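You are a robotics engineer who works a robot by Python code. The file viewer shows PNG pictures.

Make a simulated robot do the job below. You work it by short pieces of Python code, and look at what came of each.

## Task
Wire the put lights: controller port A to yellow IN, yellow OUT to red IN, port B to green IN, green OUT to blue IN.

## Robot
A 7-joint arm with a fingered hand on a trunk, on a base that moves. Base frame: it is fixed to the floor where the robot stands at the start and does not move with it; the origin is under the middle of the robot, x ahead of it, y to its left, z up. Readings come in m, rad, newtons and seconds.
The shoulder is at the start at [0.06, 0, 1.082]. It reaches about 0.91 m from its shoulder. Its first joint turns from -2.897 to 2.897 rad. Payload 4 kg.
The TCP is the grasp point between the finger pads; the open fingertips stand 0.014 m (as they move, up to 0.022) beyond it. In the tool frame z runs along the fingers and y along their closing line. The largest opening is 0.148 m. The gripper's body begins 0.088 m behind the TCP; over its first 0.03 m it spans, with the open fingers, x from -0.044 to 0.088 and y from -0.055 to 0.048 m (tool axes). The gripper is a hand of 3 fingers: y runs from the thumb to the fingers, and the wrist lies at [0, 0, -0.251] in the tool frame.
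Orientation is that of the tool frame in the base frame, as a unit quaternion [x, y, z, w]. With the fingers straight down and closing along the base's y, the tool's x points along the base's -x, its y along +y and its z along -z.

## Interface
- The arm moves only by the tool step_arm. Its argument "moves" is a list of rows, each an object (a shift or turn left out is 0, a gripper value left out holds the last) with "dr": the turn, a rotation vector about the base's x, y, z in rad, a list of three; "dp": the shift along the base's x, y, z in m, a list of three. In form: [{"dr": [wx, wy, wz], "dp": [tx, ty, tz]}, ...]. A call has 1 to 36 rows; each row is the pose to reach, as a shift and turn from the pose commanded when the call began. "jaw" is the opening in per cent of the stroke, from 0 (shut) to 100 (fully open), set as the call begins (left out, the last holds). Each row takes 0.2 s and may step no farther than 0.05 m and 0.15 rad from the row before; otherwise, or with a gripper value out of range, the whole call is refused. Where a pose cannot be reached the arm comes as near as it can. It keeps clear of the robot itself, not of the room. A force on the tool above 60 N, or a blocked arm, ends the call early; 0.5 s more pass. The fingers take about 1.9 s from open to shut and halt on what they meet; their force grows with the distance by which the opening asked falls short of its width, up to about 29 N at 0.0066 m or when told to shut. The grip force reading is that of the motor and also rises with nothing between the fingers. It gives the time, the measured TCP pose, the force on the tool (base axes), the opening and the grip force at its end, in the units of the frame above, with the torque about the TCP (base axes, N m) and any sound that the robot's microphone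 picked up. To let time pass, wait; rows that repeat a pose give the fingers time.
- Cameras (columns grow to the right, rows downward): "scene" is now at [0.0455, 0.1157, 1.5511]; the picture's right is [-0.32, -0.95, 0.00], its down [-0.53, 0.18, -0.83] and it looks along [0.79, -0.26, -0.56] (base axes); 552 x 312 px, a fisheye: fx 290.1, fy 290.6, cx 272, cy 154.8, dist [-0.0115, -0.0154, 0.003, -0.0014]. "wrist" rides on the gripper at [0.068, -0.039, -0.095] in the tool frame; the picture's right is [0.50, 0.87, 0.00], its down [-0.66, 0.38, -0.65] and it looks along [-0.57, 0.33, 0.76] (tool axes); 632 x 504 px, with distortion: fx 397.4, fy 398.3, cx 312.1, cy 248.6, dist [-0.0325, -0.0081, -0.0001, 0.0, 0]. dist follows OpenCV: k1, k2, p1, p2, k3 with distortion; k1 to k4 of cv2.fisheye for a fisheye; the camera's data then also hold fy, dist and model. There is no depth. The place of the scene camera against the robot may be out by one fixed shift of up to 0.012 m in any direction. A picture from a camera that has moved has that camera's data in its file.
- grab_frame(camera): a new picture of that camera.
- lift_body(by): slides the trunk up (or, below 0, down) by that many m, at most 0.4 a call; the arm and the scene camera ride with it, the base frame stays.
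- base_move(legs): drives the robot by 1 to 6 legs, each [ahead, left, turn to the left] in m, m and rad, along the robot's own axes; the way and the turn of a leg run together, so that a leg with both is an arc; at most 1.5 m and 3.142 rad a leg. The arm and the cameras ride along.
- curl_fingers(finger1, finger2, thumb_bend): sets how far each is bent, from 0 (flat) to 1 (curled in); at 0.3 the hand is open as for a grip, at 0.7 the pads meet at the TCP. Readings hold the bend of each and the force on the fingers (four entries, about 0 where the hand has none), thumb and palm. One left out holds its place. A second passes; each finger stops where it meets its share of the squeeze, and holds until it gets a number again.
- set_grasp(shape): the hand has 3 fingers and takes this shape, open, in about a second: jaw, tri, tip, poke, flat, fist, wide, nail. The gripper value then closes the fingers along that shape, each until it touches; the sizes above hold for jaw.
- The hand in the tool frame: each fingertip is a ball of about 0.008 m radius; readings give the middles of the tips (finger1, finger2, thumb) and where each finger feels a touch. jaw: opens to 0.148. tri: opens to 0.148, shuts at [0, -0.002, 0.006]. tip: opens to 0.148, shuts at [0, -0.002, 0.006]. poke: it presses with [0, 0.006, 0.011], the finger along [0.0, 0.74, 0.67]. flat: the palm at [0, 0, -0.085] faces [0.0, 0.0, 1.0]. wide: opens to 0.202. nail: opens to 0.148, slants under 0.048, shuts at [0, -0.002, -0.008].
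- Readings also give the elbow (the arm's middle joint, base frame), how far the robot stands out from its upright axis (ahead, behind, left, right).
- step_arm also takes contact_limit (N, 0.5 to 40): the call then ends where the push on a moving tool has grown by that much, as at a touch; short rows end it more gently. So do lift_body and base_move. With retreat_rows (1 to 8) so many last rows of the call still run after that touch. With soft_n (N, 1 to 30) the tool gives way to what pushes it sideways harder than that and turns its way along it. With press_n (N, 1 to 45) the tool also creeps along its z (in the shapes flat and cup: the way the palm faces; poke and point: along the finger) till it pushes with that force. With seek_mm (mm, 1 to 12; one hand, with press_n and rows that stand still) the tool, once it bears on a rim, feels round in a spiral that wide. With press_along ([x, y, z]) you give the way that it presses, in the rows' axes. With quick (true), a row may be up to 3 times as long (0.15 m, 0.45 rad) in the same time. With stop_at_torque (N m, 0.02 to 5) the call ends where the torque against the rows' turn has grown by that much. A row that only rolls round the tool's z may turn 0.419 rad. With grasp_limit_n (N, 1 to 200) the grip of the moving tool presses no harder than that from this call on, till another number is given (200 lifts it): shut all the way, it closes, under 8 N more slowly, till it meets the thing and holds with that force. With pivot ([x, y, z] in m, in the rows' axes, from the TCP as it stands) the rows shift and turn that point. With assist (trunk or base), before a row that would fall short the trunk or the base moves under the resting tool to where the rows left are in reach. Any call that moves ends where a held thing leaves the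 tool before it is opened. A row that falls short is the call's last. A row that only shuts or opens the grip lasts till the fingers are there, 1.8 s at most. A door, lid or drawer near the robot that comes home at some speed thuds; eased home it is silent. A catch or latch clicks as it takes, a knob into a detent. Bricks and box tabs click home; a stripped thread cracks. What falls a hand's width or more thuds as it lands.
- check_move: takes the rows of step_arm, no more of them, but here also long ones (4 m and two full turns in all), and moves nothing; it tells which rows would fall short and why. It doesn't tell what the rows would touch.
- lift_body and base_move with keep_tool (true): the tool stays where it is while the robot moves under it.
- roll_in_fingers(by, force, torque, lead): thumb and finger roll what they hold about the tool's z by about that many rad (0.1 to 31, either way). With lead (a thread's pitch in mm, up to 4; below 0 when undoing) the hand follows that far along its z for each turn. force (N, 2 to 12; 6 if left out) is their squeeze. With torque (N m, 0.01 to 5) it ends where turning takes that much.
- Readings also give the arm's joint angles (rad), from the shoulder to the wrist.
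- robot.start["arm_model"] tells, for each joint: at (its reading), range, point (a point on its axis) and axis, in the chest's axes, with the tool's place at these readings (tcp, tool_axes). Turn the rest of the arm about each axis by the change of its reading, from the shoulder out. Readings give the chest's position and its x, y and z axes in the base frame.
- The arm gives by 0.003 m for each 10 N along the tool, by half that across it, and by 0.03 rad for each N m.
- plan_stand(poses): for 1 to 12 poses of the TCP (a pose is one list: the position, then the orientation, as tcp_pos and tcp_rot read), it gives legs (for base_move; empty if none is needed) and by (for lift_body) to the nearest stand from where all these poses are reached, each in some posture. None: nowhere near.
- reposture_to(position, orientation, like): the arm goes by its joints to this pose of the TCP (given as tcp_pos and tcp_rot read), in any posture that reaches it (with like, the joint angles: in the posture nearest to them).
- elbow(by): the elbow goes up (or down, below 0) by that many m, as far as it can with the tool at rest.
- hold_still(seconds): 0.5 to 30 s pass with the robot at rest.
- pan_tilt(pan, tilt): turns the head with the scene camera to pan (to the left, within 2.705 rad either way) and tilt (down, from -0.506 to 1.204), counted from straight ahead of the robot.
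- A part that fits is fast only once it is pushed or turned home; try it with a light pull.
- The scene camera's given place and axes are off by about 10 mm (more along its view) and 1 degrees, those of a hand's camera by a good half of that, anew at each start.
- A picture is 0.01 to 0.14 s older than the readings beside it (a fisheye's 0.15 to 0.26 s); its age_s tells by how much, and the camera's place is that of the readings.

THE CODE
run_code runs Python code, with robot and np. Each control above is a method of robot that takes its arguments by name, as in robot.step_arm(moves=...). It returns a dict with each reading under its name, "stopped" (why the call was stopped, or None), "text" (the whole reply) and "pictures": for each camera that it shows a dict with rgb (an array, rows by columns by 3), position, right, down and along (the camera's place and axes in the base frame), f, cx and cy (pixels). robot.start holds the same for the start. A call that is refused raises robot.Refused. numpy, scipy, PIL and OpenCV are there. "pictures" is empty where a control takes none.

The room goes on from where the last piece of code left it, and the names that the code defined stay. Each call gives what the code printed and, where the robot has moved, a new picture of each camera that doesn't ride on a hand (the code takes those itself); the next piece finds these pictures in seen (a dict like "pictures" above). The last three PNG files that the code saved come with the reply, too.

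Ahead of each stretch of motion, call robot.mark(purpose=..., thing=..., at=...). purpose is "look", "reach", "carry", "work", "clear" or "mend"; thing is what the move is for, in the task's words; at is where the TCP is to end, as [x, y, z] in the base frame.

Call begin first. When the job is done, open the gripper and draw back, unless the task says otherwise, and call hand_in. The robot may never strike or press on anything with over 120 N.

Request:
begin()

```text
The code runs in /workdir/runs/start0.
clock: 0.0
tcp_pos: [0.2058, -0.2581, 1.2203]
tcp_rot: [0.0, 1.0, 0.0, 0.0]
wrist_force: [-0.3, 0.3, -0.5]
wrist_torque: [0.02, -0.04, -0.01]
finger_gap: 0.148
finger_force: 0.1
shape: jaw
bend: [0.3, 0.3, 0.3]
finger forces: [0.0, 0.0, 0.0, 0.0, 0.0, 0.0]
fingertips: [[0.0715, 0.0414, 0.0057], [-0.0712, 0.0413, 0.0053], [0.0003, -0.0815, 0.0061]]
joint angles: [0.389, -0.218, -0.532, 1.703, -0.11, 1.627, -2.489]
elbow: [0.0157, -0.0005, 1.4179]
trunk travel left (down, up): [-0.517, 0.073]
robot x, y, heading: [0.0037, 0.0043, -0.007]
stands out: [0.289, 0.285, 0.315, 0.349]
chest position: [0.0005, -0.0007, 1.0806]
chest axes: [[1.0, 0.0, 0.0], [0.0, 1.0, 0.0], [0.0, 0.0, 1.0]]
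head pan, tilt: [-0.323, 0.59]
at 0 s; pictures: scene
```

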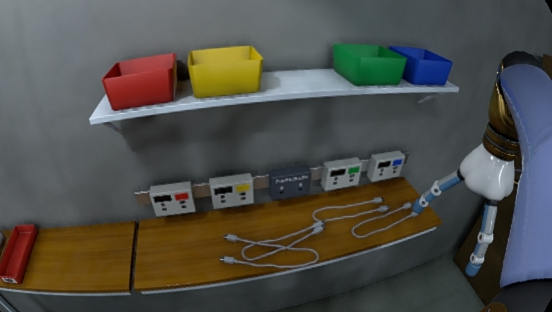

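```python
import numpy as np, cv2, json
from PIL import Image
s=robot.start
for k,v in s.items():
    if k!='pictures': print(k, v)
p=s['pictures']['scene']
print({k:v for k,v in p.items() if k!='rgb'})
im=Image.fromarray(p['rgb']); im.crop((120,130,460,300)).resize((1700,850),Image.LANCZOS).save('a.png')
w=robot.grab_frame(camera='wrist')
print(w.keys())
pw=w['pictures']['wrist']; print({k:v for k,v in pw.items() if k!='rgb'})
Image.fromarray(pw['rgb']).save('b.png')
```

```text
stopped None
text clock: 0.0
tcp_pos: [0.2058, -0.2581, 1.2203]
tcp_rot: [0.0, 1.0, 0.0, 0.0]
wrist_force: [-0.3, 0.3, -0.5]
wrist_torque: [0.02, -0.04, -0.01]
finger_gap: 0.148
finger_force: 0.1
shape: jaw
bend: [0.3, 0.3, 0.3]
finger forces: [0.0, 0.0, 0.0, 0.0, 0.0, 0.0]
fingertips: [[0.0715, 0.0414, 0.0057], [-0.0712, 0.0413, 0.0053], [0.0003, -0.0815, 0.0061]]
joint angles: [0.389, -0.218, -0.532, 1.703, -0.11, 1.627, -2.489]
elbow: [0.0157, -0.0005, 1.4179]
trunk travel left (down, up): [-0.517, 0.073]
robot x, y, heading: [0.0037, 0.0043, -0.007]
stands out: [0.289, 0.285, 0.315, 0.349]
chest position: [0.0005, -0.0007, 1.0806]
chest axes: [[1.0, 0.0, 0.0], [0.0, 1.0, 0.0], [0.0, 0.0, 1.0]]
head pan, tilt: [-0.323, 0.59]
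clock 0.0
tcp_pos [0.2058, -0.2581, 1.2203]
tcp_rot [0.0, 1.0, 0.0, 0.0]
wrist_force [-0.3, 0.3, -0.5]
wrist_torque [0.02, -0.04, -0.01]
finger_gap 0.148
finger_force 0.1
shape jaw
bend [0.3, 0.3, 0.3]
finger forces [0.0, 0.0, 0.0, 0.0, 0.0, 0.0]
fingertips [[0.0715, 0.0414, 0.0057], [-0.0712, 0.0413, 0.0053], [0.0003, -0.0815, 0.0061]]
joint angles [0.389, -0.218, -0.532, 1.703, -0.11, 1.627, -2.489]
elbow [0.0157, -0.0005, 1.4179]
trunk travel left (down, up) [-0.517, 0.073]
robot x, y, heading [0.0037, 0.0043, -0.007]
stands out [0.289, 0.285, 0.315, 0.349]
chest position [0.0005, -0.0007, 1.0806]
chest axes [[1.0, 0.0, 0.0], [0.0, 1.0, 0.0], [0.0, 0.0, 1.0]]
head pan, tilt [-0.323, 0.59]
arm_model {'at': [0.38921, -0.21764, -0.5325, 1.70309, -0.10996, 1.6263, -2.48832], 'range': [[-2.86234, 2.86234], [-1.46608, 2.05949], [-2.56563, 2.56563], [0.03491, 2.56563], [-2.86234, 2.86234], [-2.00713, 2.00713], [-3.00197, 3.00197]], 'point': [[0.06, 0.0, -0.1617], [0.06, 0.0, 0.0002], [0.0399, 0.0082, 0.0988], [0.0142, -0.0013, 0.3356], [0.0726, -0.0841, 0.3776], [0.2061, -0.2585, 0.3899], [0.2061, -0.2585, 0.3199]], 'axis': [[0.0, 0.0, -1.0], [0.3794, 0.9252, 0.0], [-0.1998, 0.0819, 0.9764], [0.7855, 0.6091, 0.1096], [0.607, -0.7928, 0.0556], [0.794, 0.6079, 0.0001], [0.0001, 0.0, -1.0]], 'slides': [False, False, False, False, False, False, False], 'tcp': [0.2061, -0.2585, 0.1392], 'tool_axes': [[-1.0, -0.0002, -0.0001], [-0.0002, 1.0, 0.0], [0.0001, 0.0, -1.0]]}
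{'position': array([0.0455, 0.1157, 1.5511]), 'right': array([-0.3177, -0.9482,  0.    ]), 'down': array([-0.5268,  0.1765, -0.8315]), 'along': array([ 0.7884, -0.2641, -0.5555]), 'f': 290.1, 'cx': 272.0, 'cy': 154.8, 'fy': 290.6, 'dist': array([-0.0115, -0.0154,  0.003 , -0.0014]), 'model': 'fisheye', 'age_s': 0.19}
dict_keys(['stopped', 'text', 'taken', 'pictures'])
{'position': array([ 0.1386, -0.2977,  1.3169]), 'right': array([-5.009e-01,  8.655e-01, -5.000e-04]), 'down': array([0.6542, 0.379 , 0.6545]), 'along': array([ 0.5667,  0.3275, -0.7561]), 'f': 397.4, 'cx': 312.1, 'cy': 248.6, 'fy': 398.3, 'dist': array([-0.0325, -0.0081, -0.0001,  0.    ,  0.    ]), 'model': 'radial', 'age_s': 0.048}
at 0 s; pictures: a.png, b.png
```

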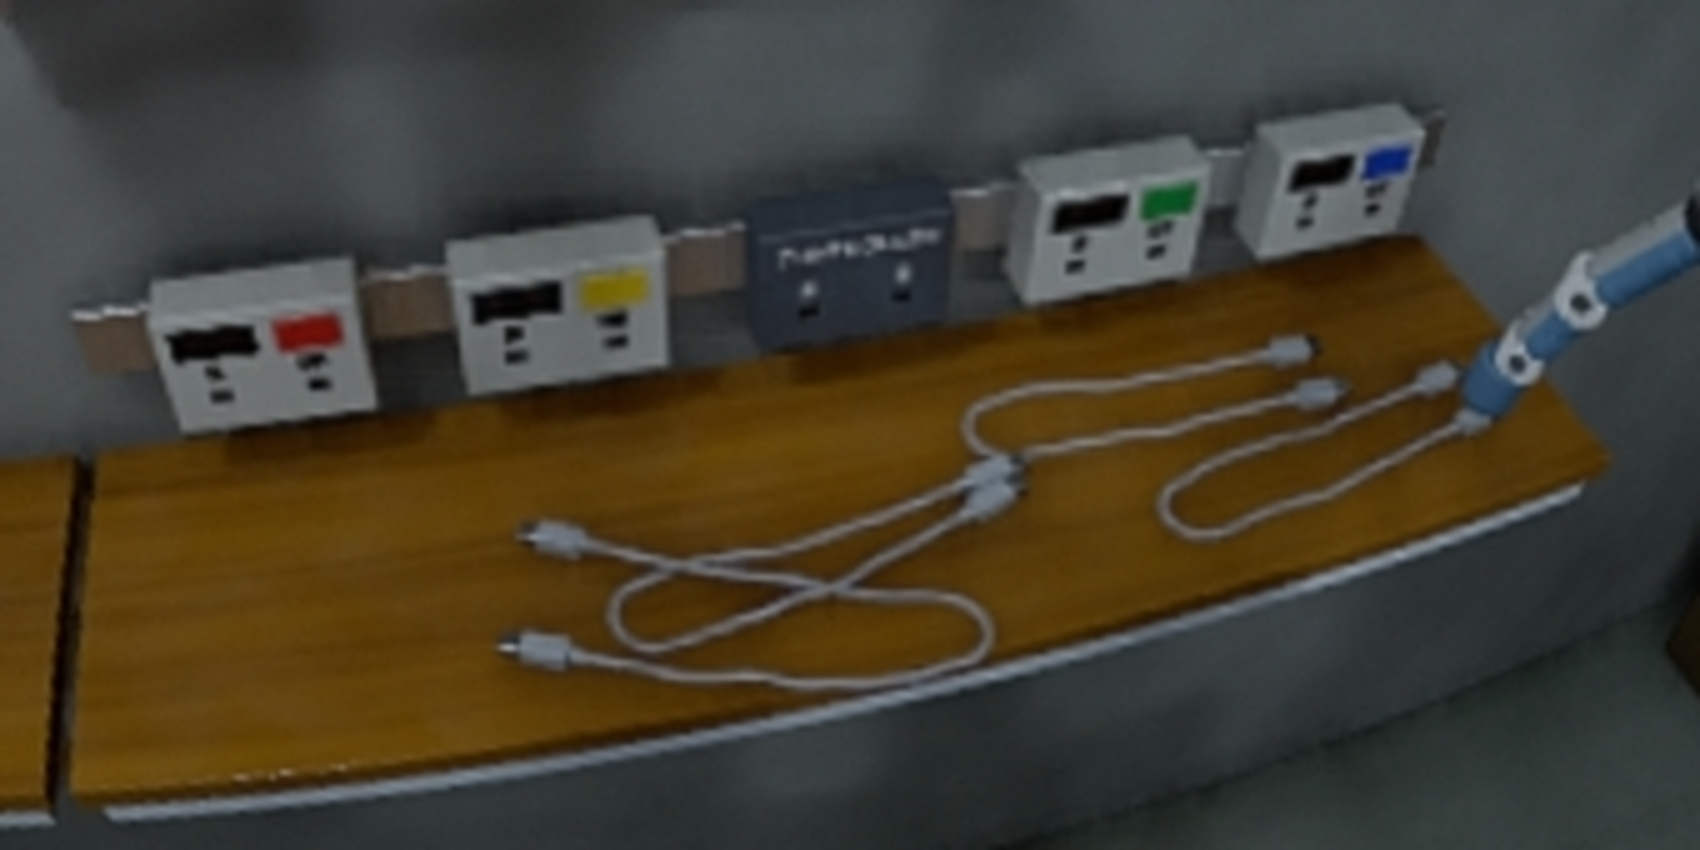

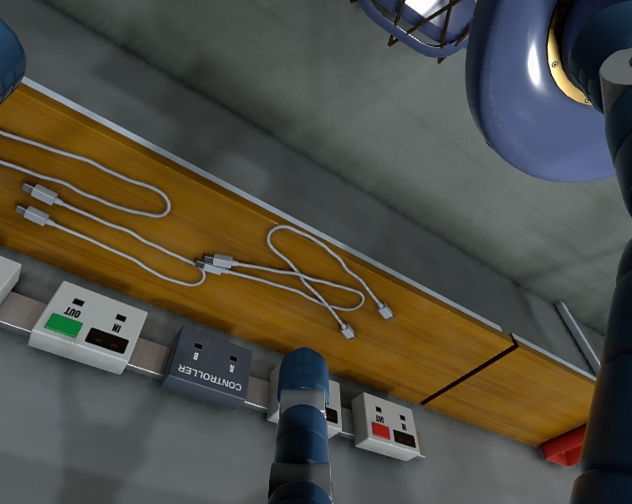

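```python
from scipy.spatial.transform import Rotation as R
from scipy.optimize import least_squares
np.set_printoptions(precision=4,suppress=True,linewidth=160)
def Kof(p): return np.array([[p['f'],0,p['cx']],[0,p.get('fy',p['f']),p['cy']],[0,0,1.]])
def Rof(p):
    M=np.array([p['right'],p['down'],p['along']],float).T
    U,_,Vt=np.linalg.svd(M); return U@Vt
def ray(p,uv):
    uv=np.array(uv,float).reshape(-1,1,2)
    if p['model']=='fisheye': n=cv2.fisheye.undistortPoints(uv,Kof(p),np.array(p['dist'],float))
    else: n=cv2.undistortPointsIter(uv,Kof(p),np.array(p['dist'],float),None,None,(3,50,1e-9))
    n=n.reshape(-1,2); d=np.c_[n,np.ones(len(n))]@Rof(p).T
    d/=np.linalg.norm(d,axis=1)[:,None]
    return d[0] if len(d)==1 else d
def proj(p,X):
    X=np.array(X,float).reshape(-1,3); c=(X-p['position'])@Rof(p)
    if p['model']=='fisheye': u,_=cv2.fisheye.projectPoints(c.reshape(-1,1,3),np.zeros(3),np.zeros(3),Kof(p),np.array(p['dist'],float))
    else: u,_=cv2.projectPoints(c.reshape(-1,1,3),np.zeros(3),np.zeros(3),Kof(p),np.array(p['dist'],float))
    u=u.reshape(-1,2); return u[0] if len(u)==1 else u
def tri(obs):
    A=np.zeros((3,3));b=np.zeros(3)
    for p,uv in obs:
        d=ray(p,uv);M=np.eye(3)-np.outer(d,d);A+=M;b+=M@p['position']
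    X=np.linalg.solve(A,b)
    return X,[np.round(proj(p,X)-uv,1) for p,uv in obs]
def onplane(p,uv,ax,val):
    d=ray(p,uv); t=(val-p['position'][ax])/d[...,ax]
    return p['position']+d*(t[...,None] if np.ndim(t) else t)
from PIL import ImageDraw
def zoom(p,box,k,name,pts=None,grid=True,step=None,gain=1.0):
    rgb=p['rgb'] if isinstance(p,dict) else p
    if gain!=1: rgb=np.clip(255*(rgb/255.)**(1/gain),0,255).astype(np.uint8)
    im=Image.fromarray(rgb).crop(box); im=im.resize((im.width*k,im.height*k),Image.BICUBIC)
    d=ImageDraw.Draw(im)
    if grid:
        st=step or (10 if k>=6 else 20)
        for x in range((box[0]//st+1)*st,box[2],st):
            X=(x-box[0]+.5)*k; d.line([(X,0),(X,8)],fill=(255,255,0)); d.text((X+2,8),str(x),fill=(255,255,0))
        for y in range((box[1]//st+1)*st,box[3],st):
            Y=(y-box[1]+.5)*k; d.line([(0,Y),(8,Y)],fill=(255,255,0)); d.text((10,Y-5),str(y),fill=(255,255,0))
    if pts is not None:
        for u,v in np.array(pts).reshape(-1,2):
            X=(u-box[0]+.5)*k;Y=(v-box[1]+.5)*k
            d.line([(X-5,Y),(X+5,Y)],fill=(255,0,255));d.line([(X,Y-5),(X,Y+5)],fill=(255,0,255))
    if name: im.save(name)
    return im
S0=s['pictures']['scene'];W0=pw
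zoom(W0,(0,150,240,400),5,'a.png'); zoom(W0,(180,210,440,470),5,'b.png'); zoom(S0,(200,140,440,280),7,'c.png')
```

```text
at 0 s; pictures: a.png, b.png, c.png
```

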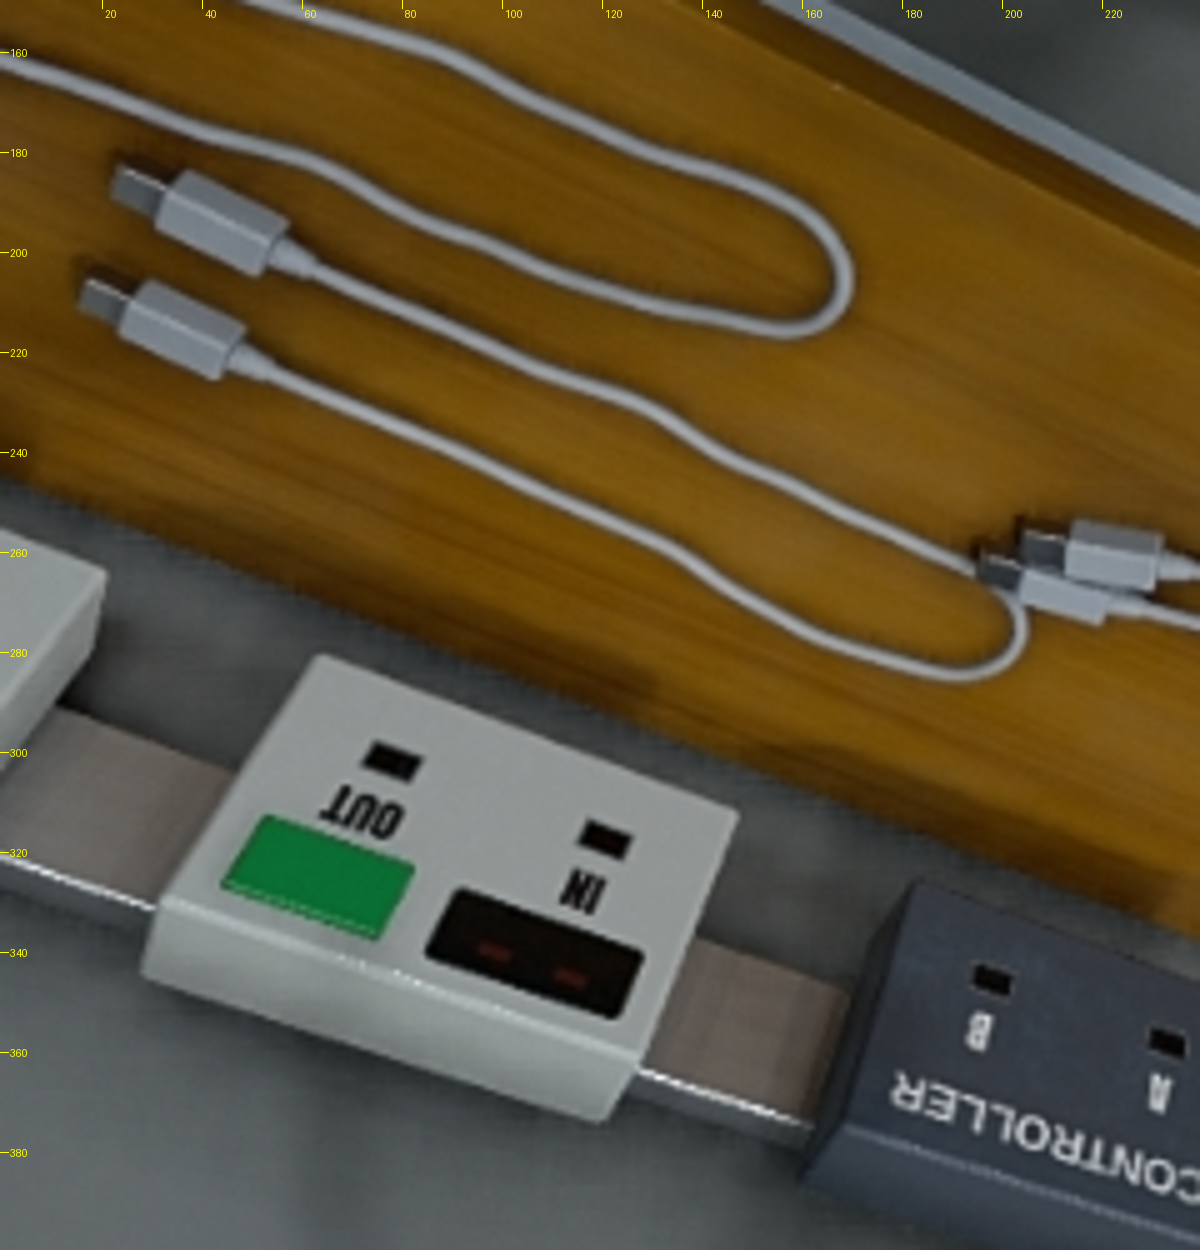

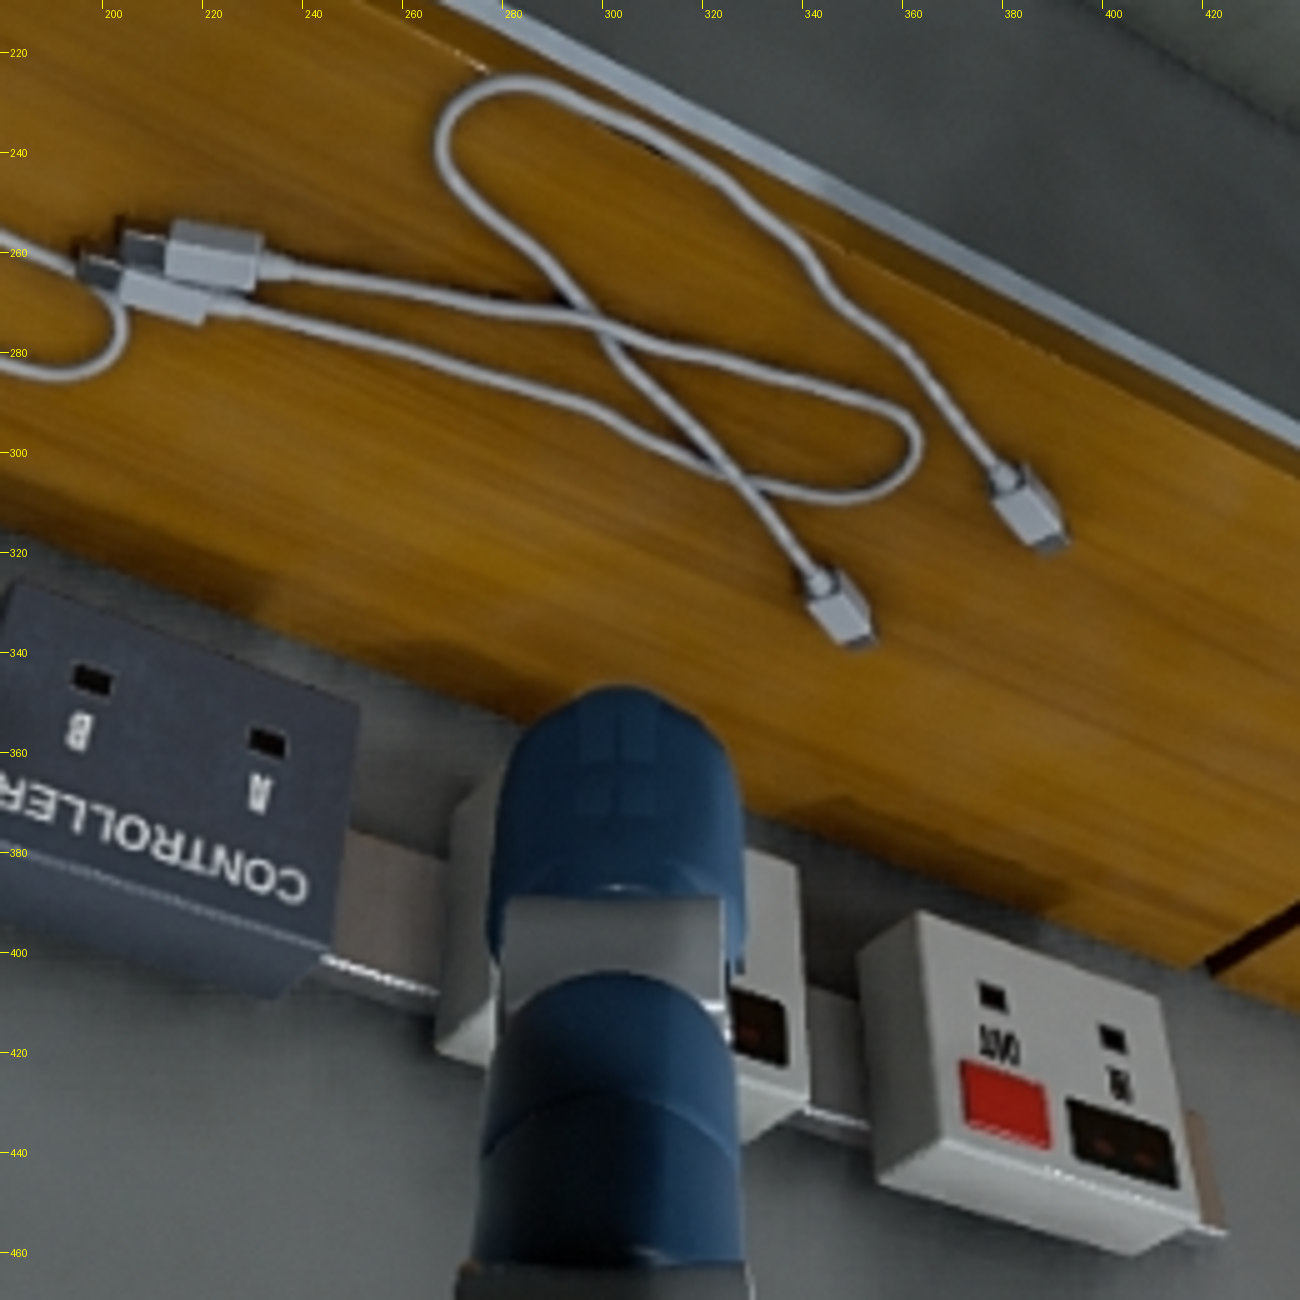

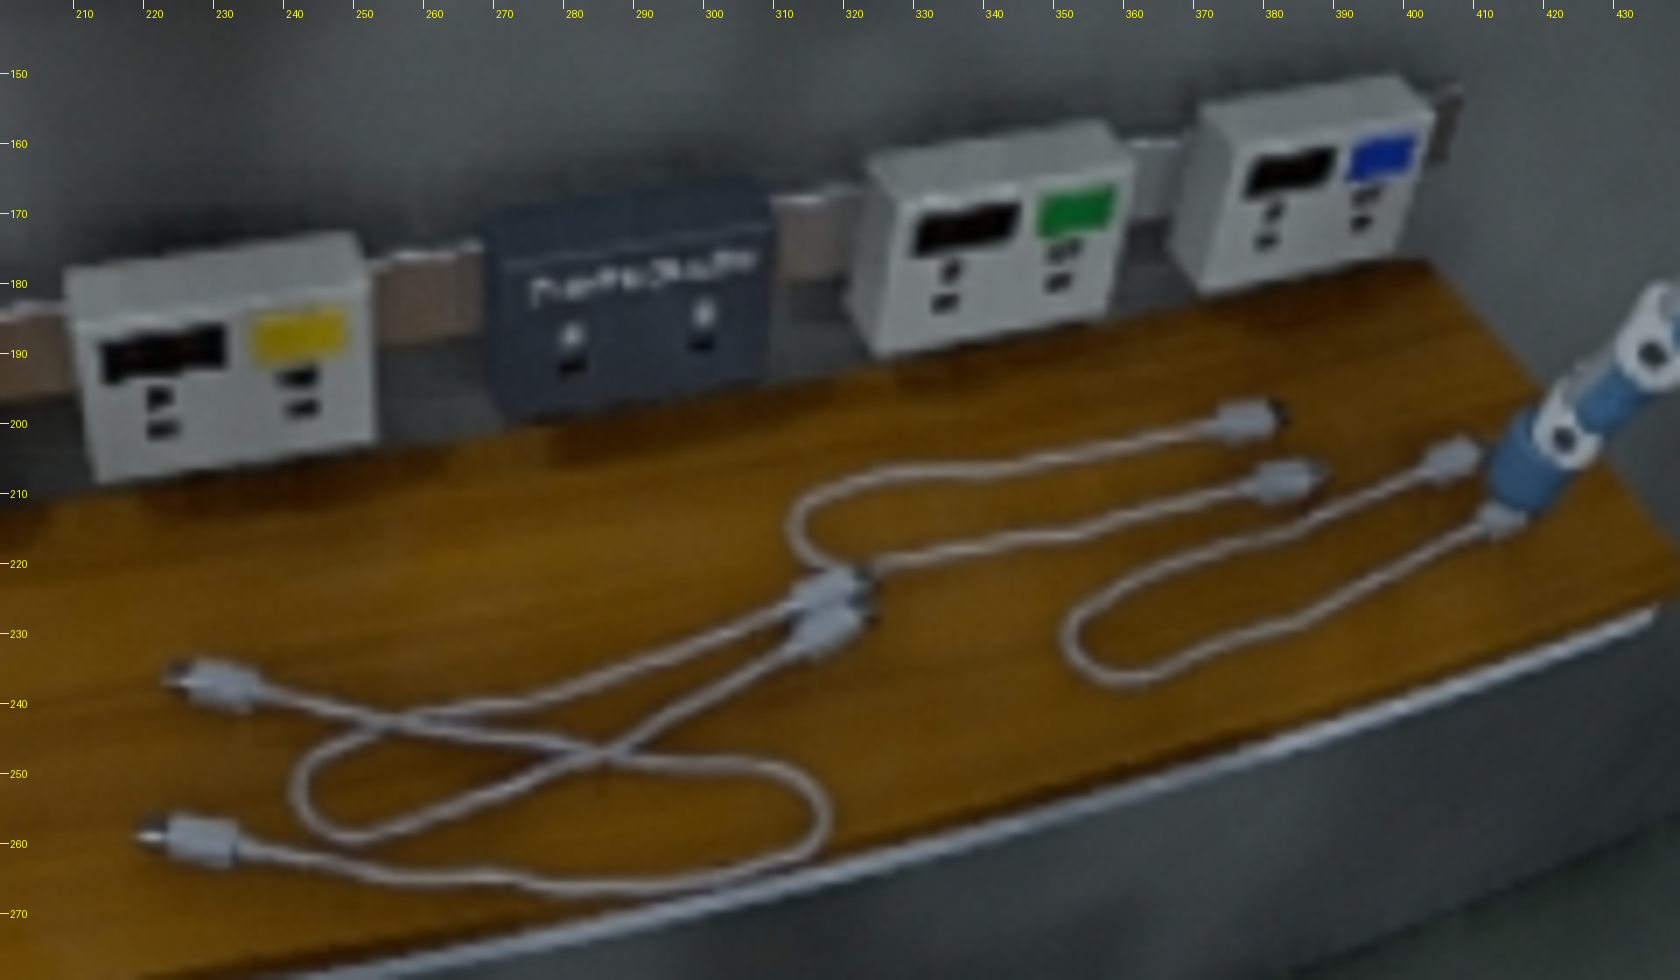

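```python
zoom(S0,(130,160,260,240),10,'a.png'); zoom(S0,(70,20,470,150),4,'b.png')
def z5a(x,y): return (x/5-.5, y/5+150-.5)
def z5b(x,y): return (x/5+180-.5, y/5+210-.5)
def z7(x,y): return (x/7+200-.5, y/7+140-.5)
pairs={'gOUT':(z5a(392,762),z7(1058,281)),'gIN':(z5a(605,840),z7(945,303)),'B':(z5a(992,979),z7(702,342)),'A':(z5a(1167,1043),z7(572,366)),
'gBR':(z5a(318,655),z7(1105,320)),'gBL':(z5a(738,812),z7(878,358)),'gTL':(z5a(636,1065),z7(895,200)),'gTR':(z5a(160,908),z7(1135,165)),
'p3far':(z5a(182,328),z7(1245,420)),'p3near':(z5a(222,222),z7(1283,481)),'p2near':(z5a(1114,555),z7(828,630)),
'p1far':(z5b(840,610),z7(218,683)),'p1near':(z5b(1025,510),z7(202,840)),'cross':(z5b(735,478),z7(400,720)),'cross2':(z5b(597,320),z7(608,752)),
'rOUT':(z5b(992,997),(120+319/5-.5,130+384/5-.5)),'rIN':(z5b(1112,1038),(120+221/5-.5,130+396/5-.5))}
for k,(a,b) in pairs.items(): print(k,*tri([(W0,a),(S0,b)]))
```

```text
gOUT [ 0.6704 -0.3751  0.9475] [array([-1.,  1.]), array([-0.1,  0.5])]
gIN [ 0.6754 -0.3143  0.9467] [array([-0.9,  1.1]), array([-0.1,  0.6])]
B [ 0.6857 -0.1923  0.9466] [array([-1.5,  2. ]), array([-0.1,  1.1])]
A [ 0.6902 -0.1307  0.9463] [array([-1.2,  1.8]), array([-0.1,  1.1])]
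gBR [ 0.6649 -0.4052  0.922 ] [array([ 0.4, -0.4]), array([ 0. , -0.2])]
gBL [ 0.6768 -0.2821  0.921 ] [array([-0.7,  0.9]), array([-0. ,  0.5])]
gTL [ 0.683  -0.2828  1.0089] [array([-1.4,  1.6]), array([-0.1,  0.8])]
gTR [ 0.6681 -0.4056  1.0118] [array([-0.8,  0.7]), array([-0.1,  0.4])]
p3far [ 0.6148 -0.4727  0.8718] [array([-0.7,  0.7]), array([-0. ,  0.4])]
p3near [ 0.5701 -0.4664  0.8715] [array([-0.3,  0.3]), array([-0. ,  0.2])]
p2near [ 0.5684 -0.2106  0.8676] [array([-0.8,  1.1]), array([0. , 0.7])]
p1far [0.6226 0.0549 0.867 ] [array([-1.2,  2. ]), array([0.1, 1.4])]
p1near [0.5425 0.08   0.8665] [array([-1. ,  1.7]), array([0.1, 1.2])]
cross [ 0.581  -0.0156  0.8651] [array([-1.2,  2. ]), array([0.1, 1.3])]
cross2 [ 0.5367 -0.0938  0.8657] [array([-1.1,  1.7]), array([0.1, 1.1])]
rOUT [0.7125 0.1777 0.9466] [array([-1.4,  2.6]), array([-0. ,  1.8])]
rIN [0.7176 0.2403 0.9463] [array([-1.5,  2.8]), array([-0.,  2.])]
at 0 s; pictures: a.png, b.png
```

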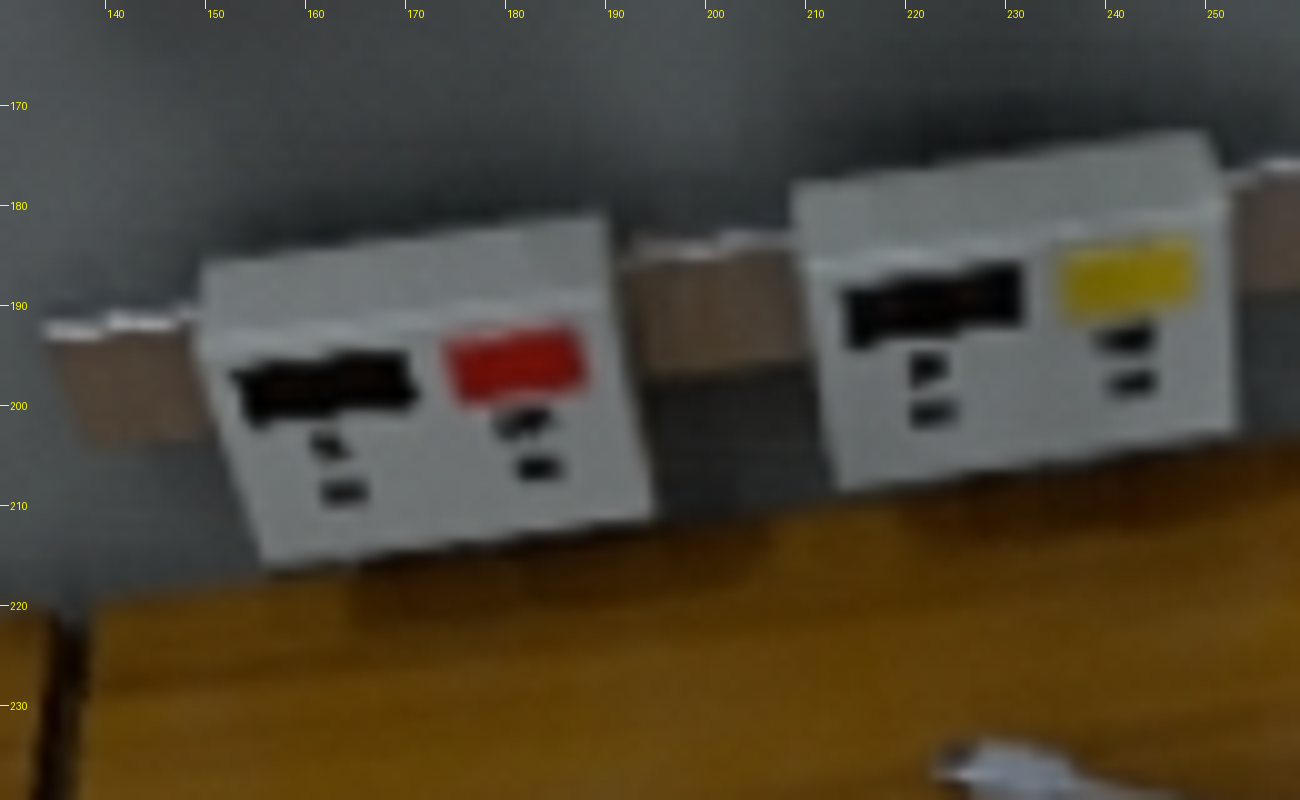

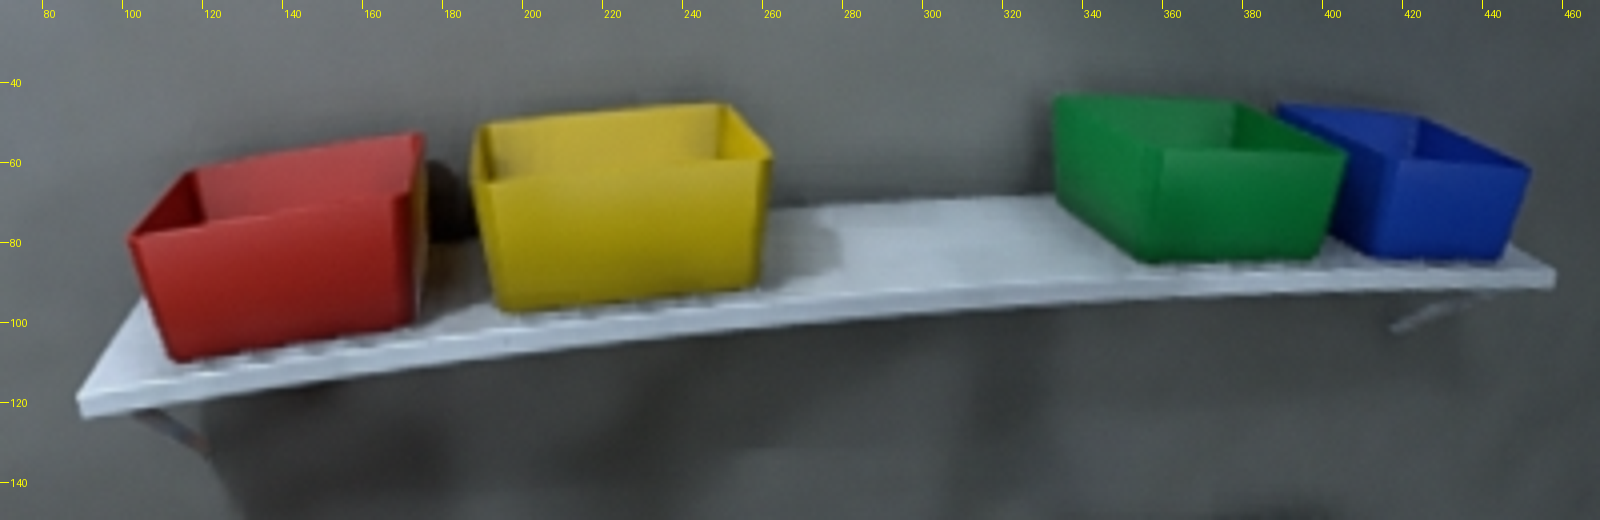

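```python
th=np.arctan2(0.7176-0.6704,0.2403+0.3751); print(np.degrees(th))
nW=np.array([np.cos(th),-np.sin(th),0]); lW=np.array([np.sin(th),np.cos(th),0]); Z=np.array([0,0,1.])
def onpl(p,uv,n,d):
    r=ray(p,uv); t=(d-p['position']@n)/(r@n); return p['position']+r*t
def Wc(X): return np.array([X@nW,X@lW,X[2]])
print('face',Wc(np.array([0.6902,-0.1307,0.9463])))
# bench back edge
for uv in [(139,220),(200,211.5),(403,176)]: print('back',Wc(onplane(S0,uv,2,0.862)))
for uv in [(134,287),(280,268),(440,221)]: print('front',Wc(onplane(S0,uv,2,0.862)))
for uv in [(420,403),(60,265)]: print('backW',Wc(onplane(W0,uv,2,0.862)))
for uv in [(275,222.5),(389,279),(166,167)]: print('frontW',Wc(onplane(W0,uv,2,0.862)))
def z4(x,y): return (x/4+70-.5,y/4+20-.5)
for d in (0.75,0.76):
    X=onpl(S0,z4(950,198),nW,d); print('shelf back',Wc(X))
    for uv in [z4(78,398),z4(900,283),z4(1552,270)]: print('  shelf front',Wc(onplane(S0,uv,2,X[2])))
def topview(p,z,x0,x1,y0,y1,res=0.0005,name=None,gridstep=0.05):
    xs=np.arange(x1,x0,-res); ys=np.arange(y1,y0,-res)
    Y,X=np.meshgrid(ys,xs); P=np.c_[X.ravel(),Y.ravel(),np.full(X.size,z)]
    u=proj(p,P).astype(np.float32).reshape(*X.shape,2)
    bad=((P-p['position'])@p['along']/np.linalg.norm(P-p['position'],axis=1)<0.55).reshape(X.shape)
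    u[bad]=-10
    im=cv2.remap(p['rgb'],u[...,0],u[...,1],cv2.INTER_CUBIC)
    im=Image.fromarray(im); d=ImageDraw.Draw(im)
    for x in np.arange(np.ceil(x0/gridstep)*gridstep,x1,gridstep):
        v=(x1-x)/res; d.line([(0,v),(10,v)],fill=(255,255,0)); d.text((12,v-5),'%.3f'%x,fill=(255,255,0))
    for y in np.arange(np.ceil(y0/gridstep)*gridstep,y1,gridstep):
        v=(y1-y)/res; d.line([(v,0),(v,10)],fill=(255,255,0)); d.text((v+2,10),'%.3f'%y,fill=(255,255,0))
    if name: im.save(name)
    return im
topview(W0,0.868,0.38,0.76,-0.6,0.2,name='a.png'); topview(S0,0.868,0.38,0.76,-0.6,0.2,name='b.png')
```

```text
4.385889737354603
face [ 0.6982 -0.0775  0.9463]
back [0.7576 0.409  0.862 ]
back [0.7605 0.189  0.862 ]
back [ 0.7519 -0.6193  0.862 ]
front [0.4846 0.4055 0.862 ]
front [ 0.4798 -0.0158  0.862 ]
front [ 0.4798 -0.6097  0.862 ]
backW [0.7325 0.4071 0.862 ]
backW [ 0.742  -0.3757  0.862 ]
frontW [ 0.4752 -0.1355  0.862 ]
frontW [0.4689 0.0761 0.862 ]
frontW [ 0.4779 -0.2981  0.862 ]
shelf back [ 0.75   -0.1587  1.3228]
  shelf front [0.5958 0.3797 1.3228]
  shelf front [ 0.6016 -0.0742  1.3228]
  shelf front [ 0.5823 -0.5816  1.3228]
shelf back [ 0.76   -0.1626  1.3196]
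  shelf front [0.6037 0.3834 1.3196]
  shelf front [ 0.6096 -0.0769  1.3196]
  shelf front [ 0.5899 -0.5914  1.3196]
at 0 s; pictures: a.png, b.png
```

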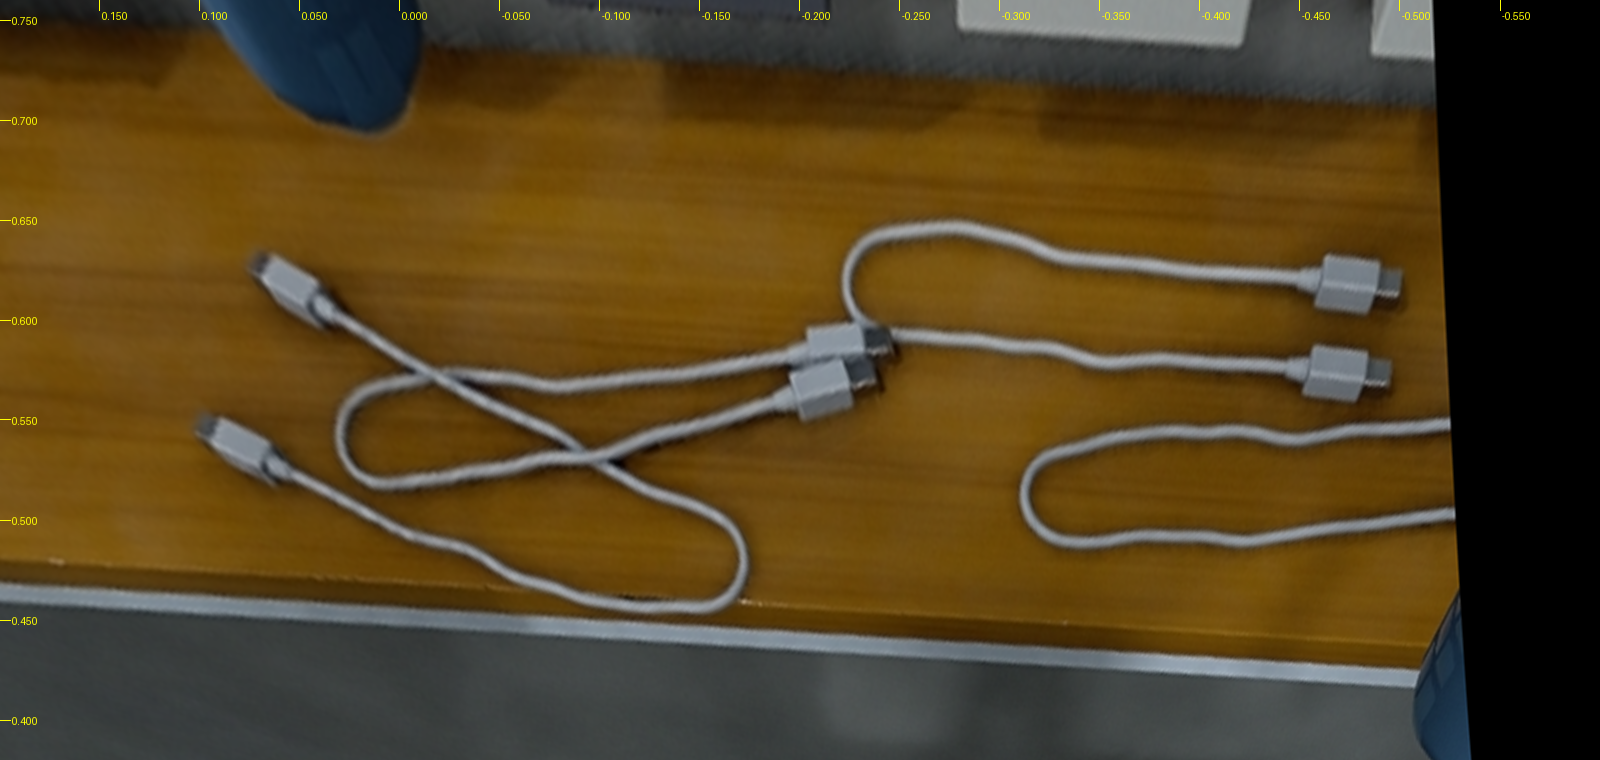

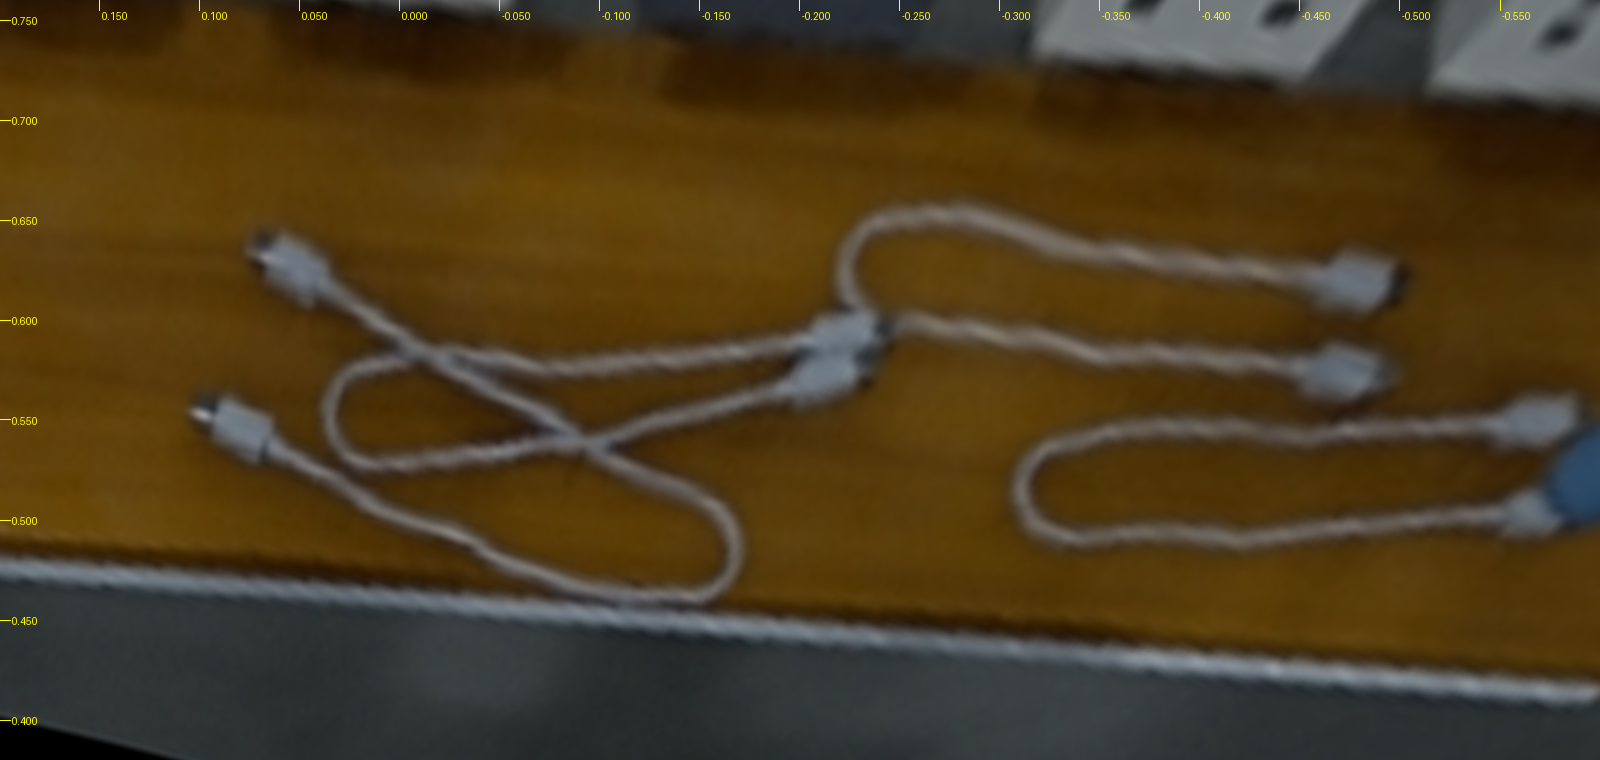

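```python
robot.mark(purpose='reach',thing='cable plug for controller port A',at=[0.567,-0.21,0.875])
r=robot.curl_fingers(finger1=0.6,finger2=0.6,thumb_bend=0.68)
print(r['text'])
W1=robot.grab_frame(camera='wrist')['pictures']['wrist']; S1=robot.grab_frame(camera='scene')['pictures']['scene']
zoom(W1,(0,0,632,504),2,'a.png',step=50); zoom(S1,(400,120,540,290),7,'b.png')
```

```text
clock: 1.3
tcp_pos: [0.2058, -0.2581, 1.2203]
tcp_rot: [0.0, 1.0, 0.0, 0.0]
wrist_force: [0.0, 0.1, -0.2]
mean force: [0.12, -0.04, 0.02]
wrist_torque: [-0.03, 0.0, 0.0]
finger_gap: 0.0232
finger_force: 0.1
shape: fingers
bend: [0.57, 0.57, 0.68]
finger forces: [0.1, 0.1, 0.0, 0.1, 0.0, 0.1]
fingertips: [[0.0259, 0.0153, 0.008], [-0.0254, 0.0157, 0.0088], [0.0003, -0.0118, 0.006]]
joint angles: [0.389, -0.218, -0.532, 1.703, -0.11, 1.627, -2.489]
elbow: [0.0157, -0.0005, 1.4179]
trunk travel left (down, up): [-0.517, 0.073]
robot x, y, heading: [0.0037, 0.0043, -0.007]
stands out: [0.268, 0.285, 0.315, 0.318]
chest position: [0.0005, -0.0007, 1.0806]
chest axes: [[1.0, 0.0, 0.0], [0.0, 1.0, 0.0], [0.0, 0.0, 1.0]]
head pan, tilt: [-0.323, 0.59]
at 1 s; pictures: scene, a.png, b.png
```

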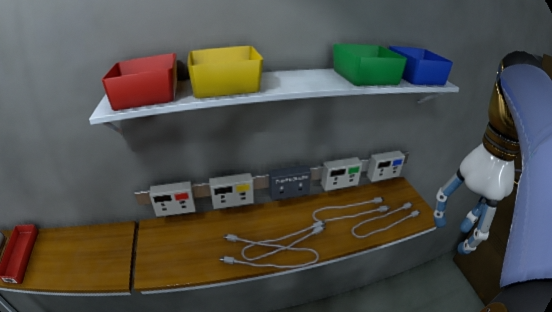

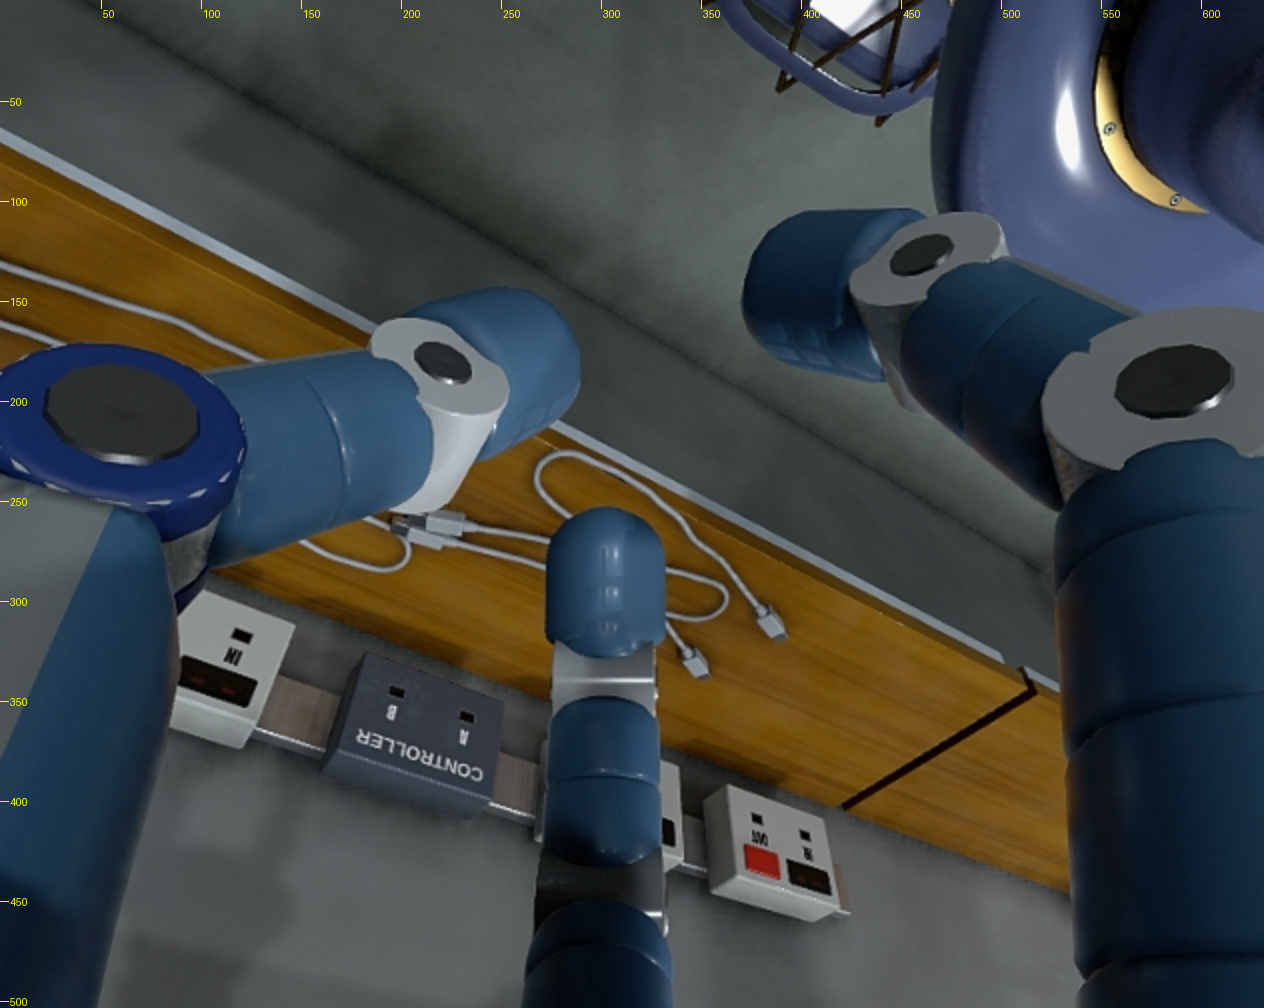

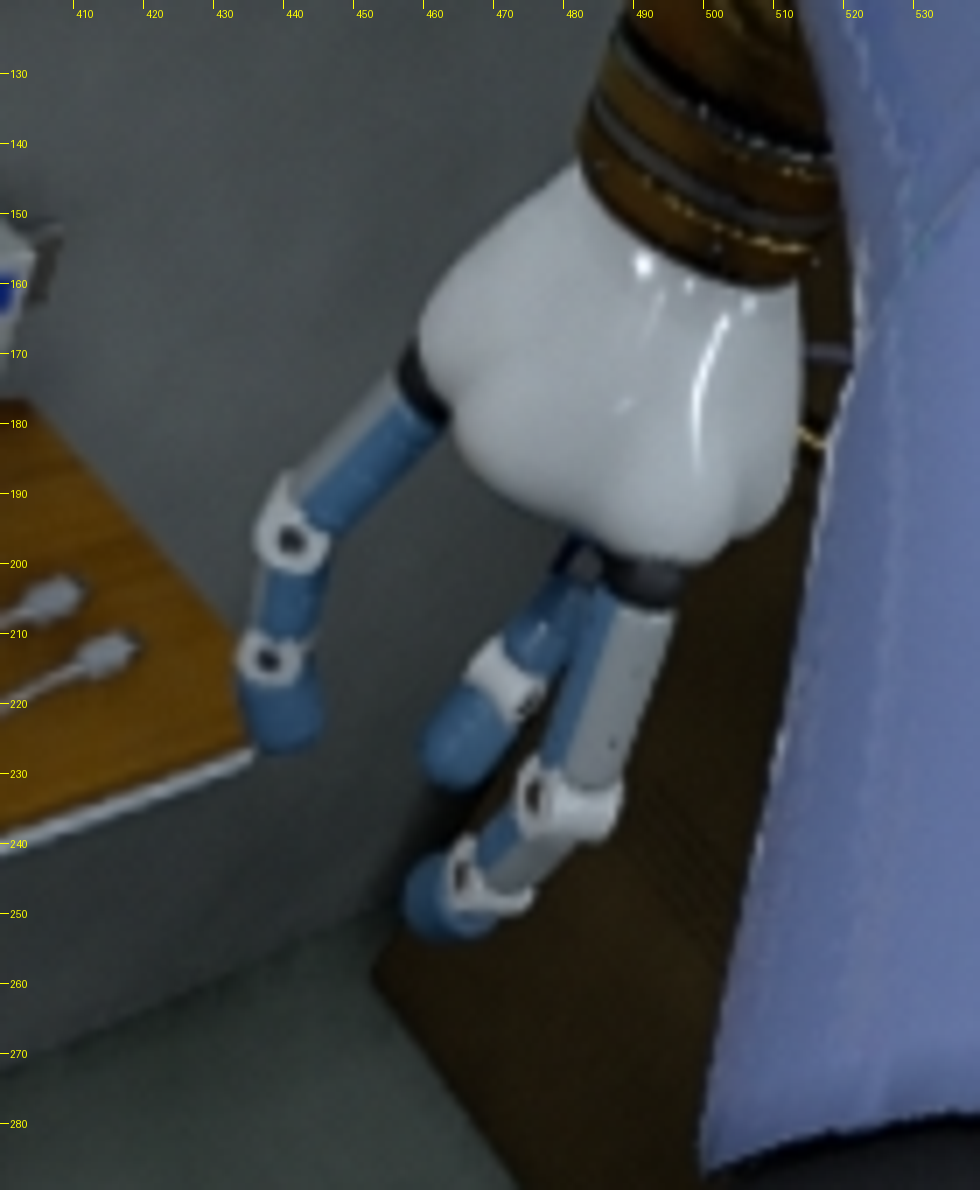

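```python
def pose(r): return np.array(r['tcp_pos'],float), R.from_quat(r['tcp_rot'])
def totool(p,r):
    t,Q=pose(r); q=dict(p); Qi=Q.inv()
    q['position']=Qi.apply(p['position']-t)
    for k in ('right','down','along'): q[k]=Qi.apply(p[k])
    return q
CT=totool(W1,r); print({k:v for k,v in CT.items() if k!='rgb'})
tips=np.array(r['fingertips']); print(proj(CT,tips))
def fing(uv,az,side):
    e=np.array([np.cos(az),np.sin(az),0]); n=np.array([-np.sin(az),np.cos(az),0])
    X=onpl(CT,uv,n,side); return np.round([X@e,X[2]],4)
for hw in (0.009,0.0105):
    print(hw,'thumb DIP',fing((460,126.5),np.radians(270),hw),'PIP',fing((586.5,189.5),np.radians(270),hw))
    print('f1 DIP',fing((221,180.5),np.radians(30),-hw),'PIP',fing((61,206),np.radians(30),-hw))
print('f2 width', (333-272.5)/397.4*((tips[1]+[-0.003,0.002,-0.008]-CT['position'])@CT['along']))
im=zoom(W1,(140,60,560,400),3,None,step=20)
d=ImageDraw.Draw(im)
for t in tips:
    c=proj(CT,t); rad=0.008/((t-CT['position'])@CT['along'])*397*3
    X=(c[0]-140+.5)*3;Y=(c[1]-60+.5)*3; d.ellipse([X-rad,Y-rad,X+rad,Y+rad],outline=(255,0,0))
im.save('a.png')
ST=totool(S1,r); zoom(S1,(400,120,540,290),7,'b.png',pts=proj(ST,tips))
```

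```text
{'position': array([ 0.0672, -0.0396, -0.0967]), 'right': array([0.5009, 0.8655, 0.0006]), 'down': array([-0.6542,  0.379 , -0.6545]), 'along': array([-0.5667,  0.3275,  0.756 ]), 'f': 397.4, 'cx': 312.1, 'cy': 248.6, 'fy': 398.3, 'dist': array([-0.0325, -0.0081, -0.0001,  0.    ,  0.    ]), 'model': 'radial', 'age_s': 0.043}
[[400.5159 180.365 ]
 [316.1671 281.6633]
 [282.179  207.3447]]
0.009 thumb DIP [-0.1367  0.2191] PIP [-0.4045  0.3353]
f1 DIP [-0.0416  0.0537] PIP [-0.244   0.1806]
0.0105 thumb DIP [-0.1322  0.211 ] PIP [-0.3931  0.3242]
f1 DIP [-0.0395  0.0499] PIP [-0.2369  0.1735]
f2 width 0.02232627663563161
at 1 s; pictures: a.png, b.png
```

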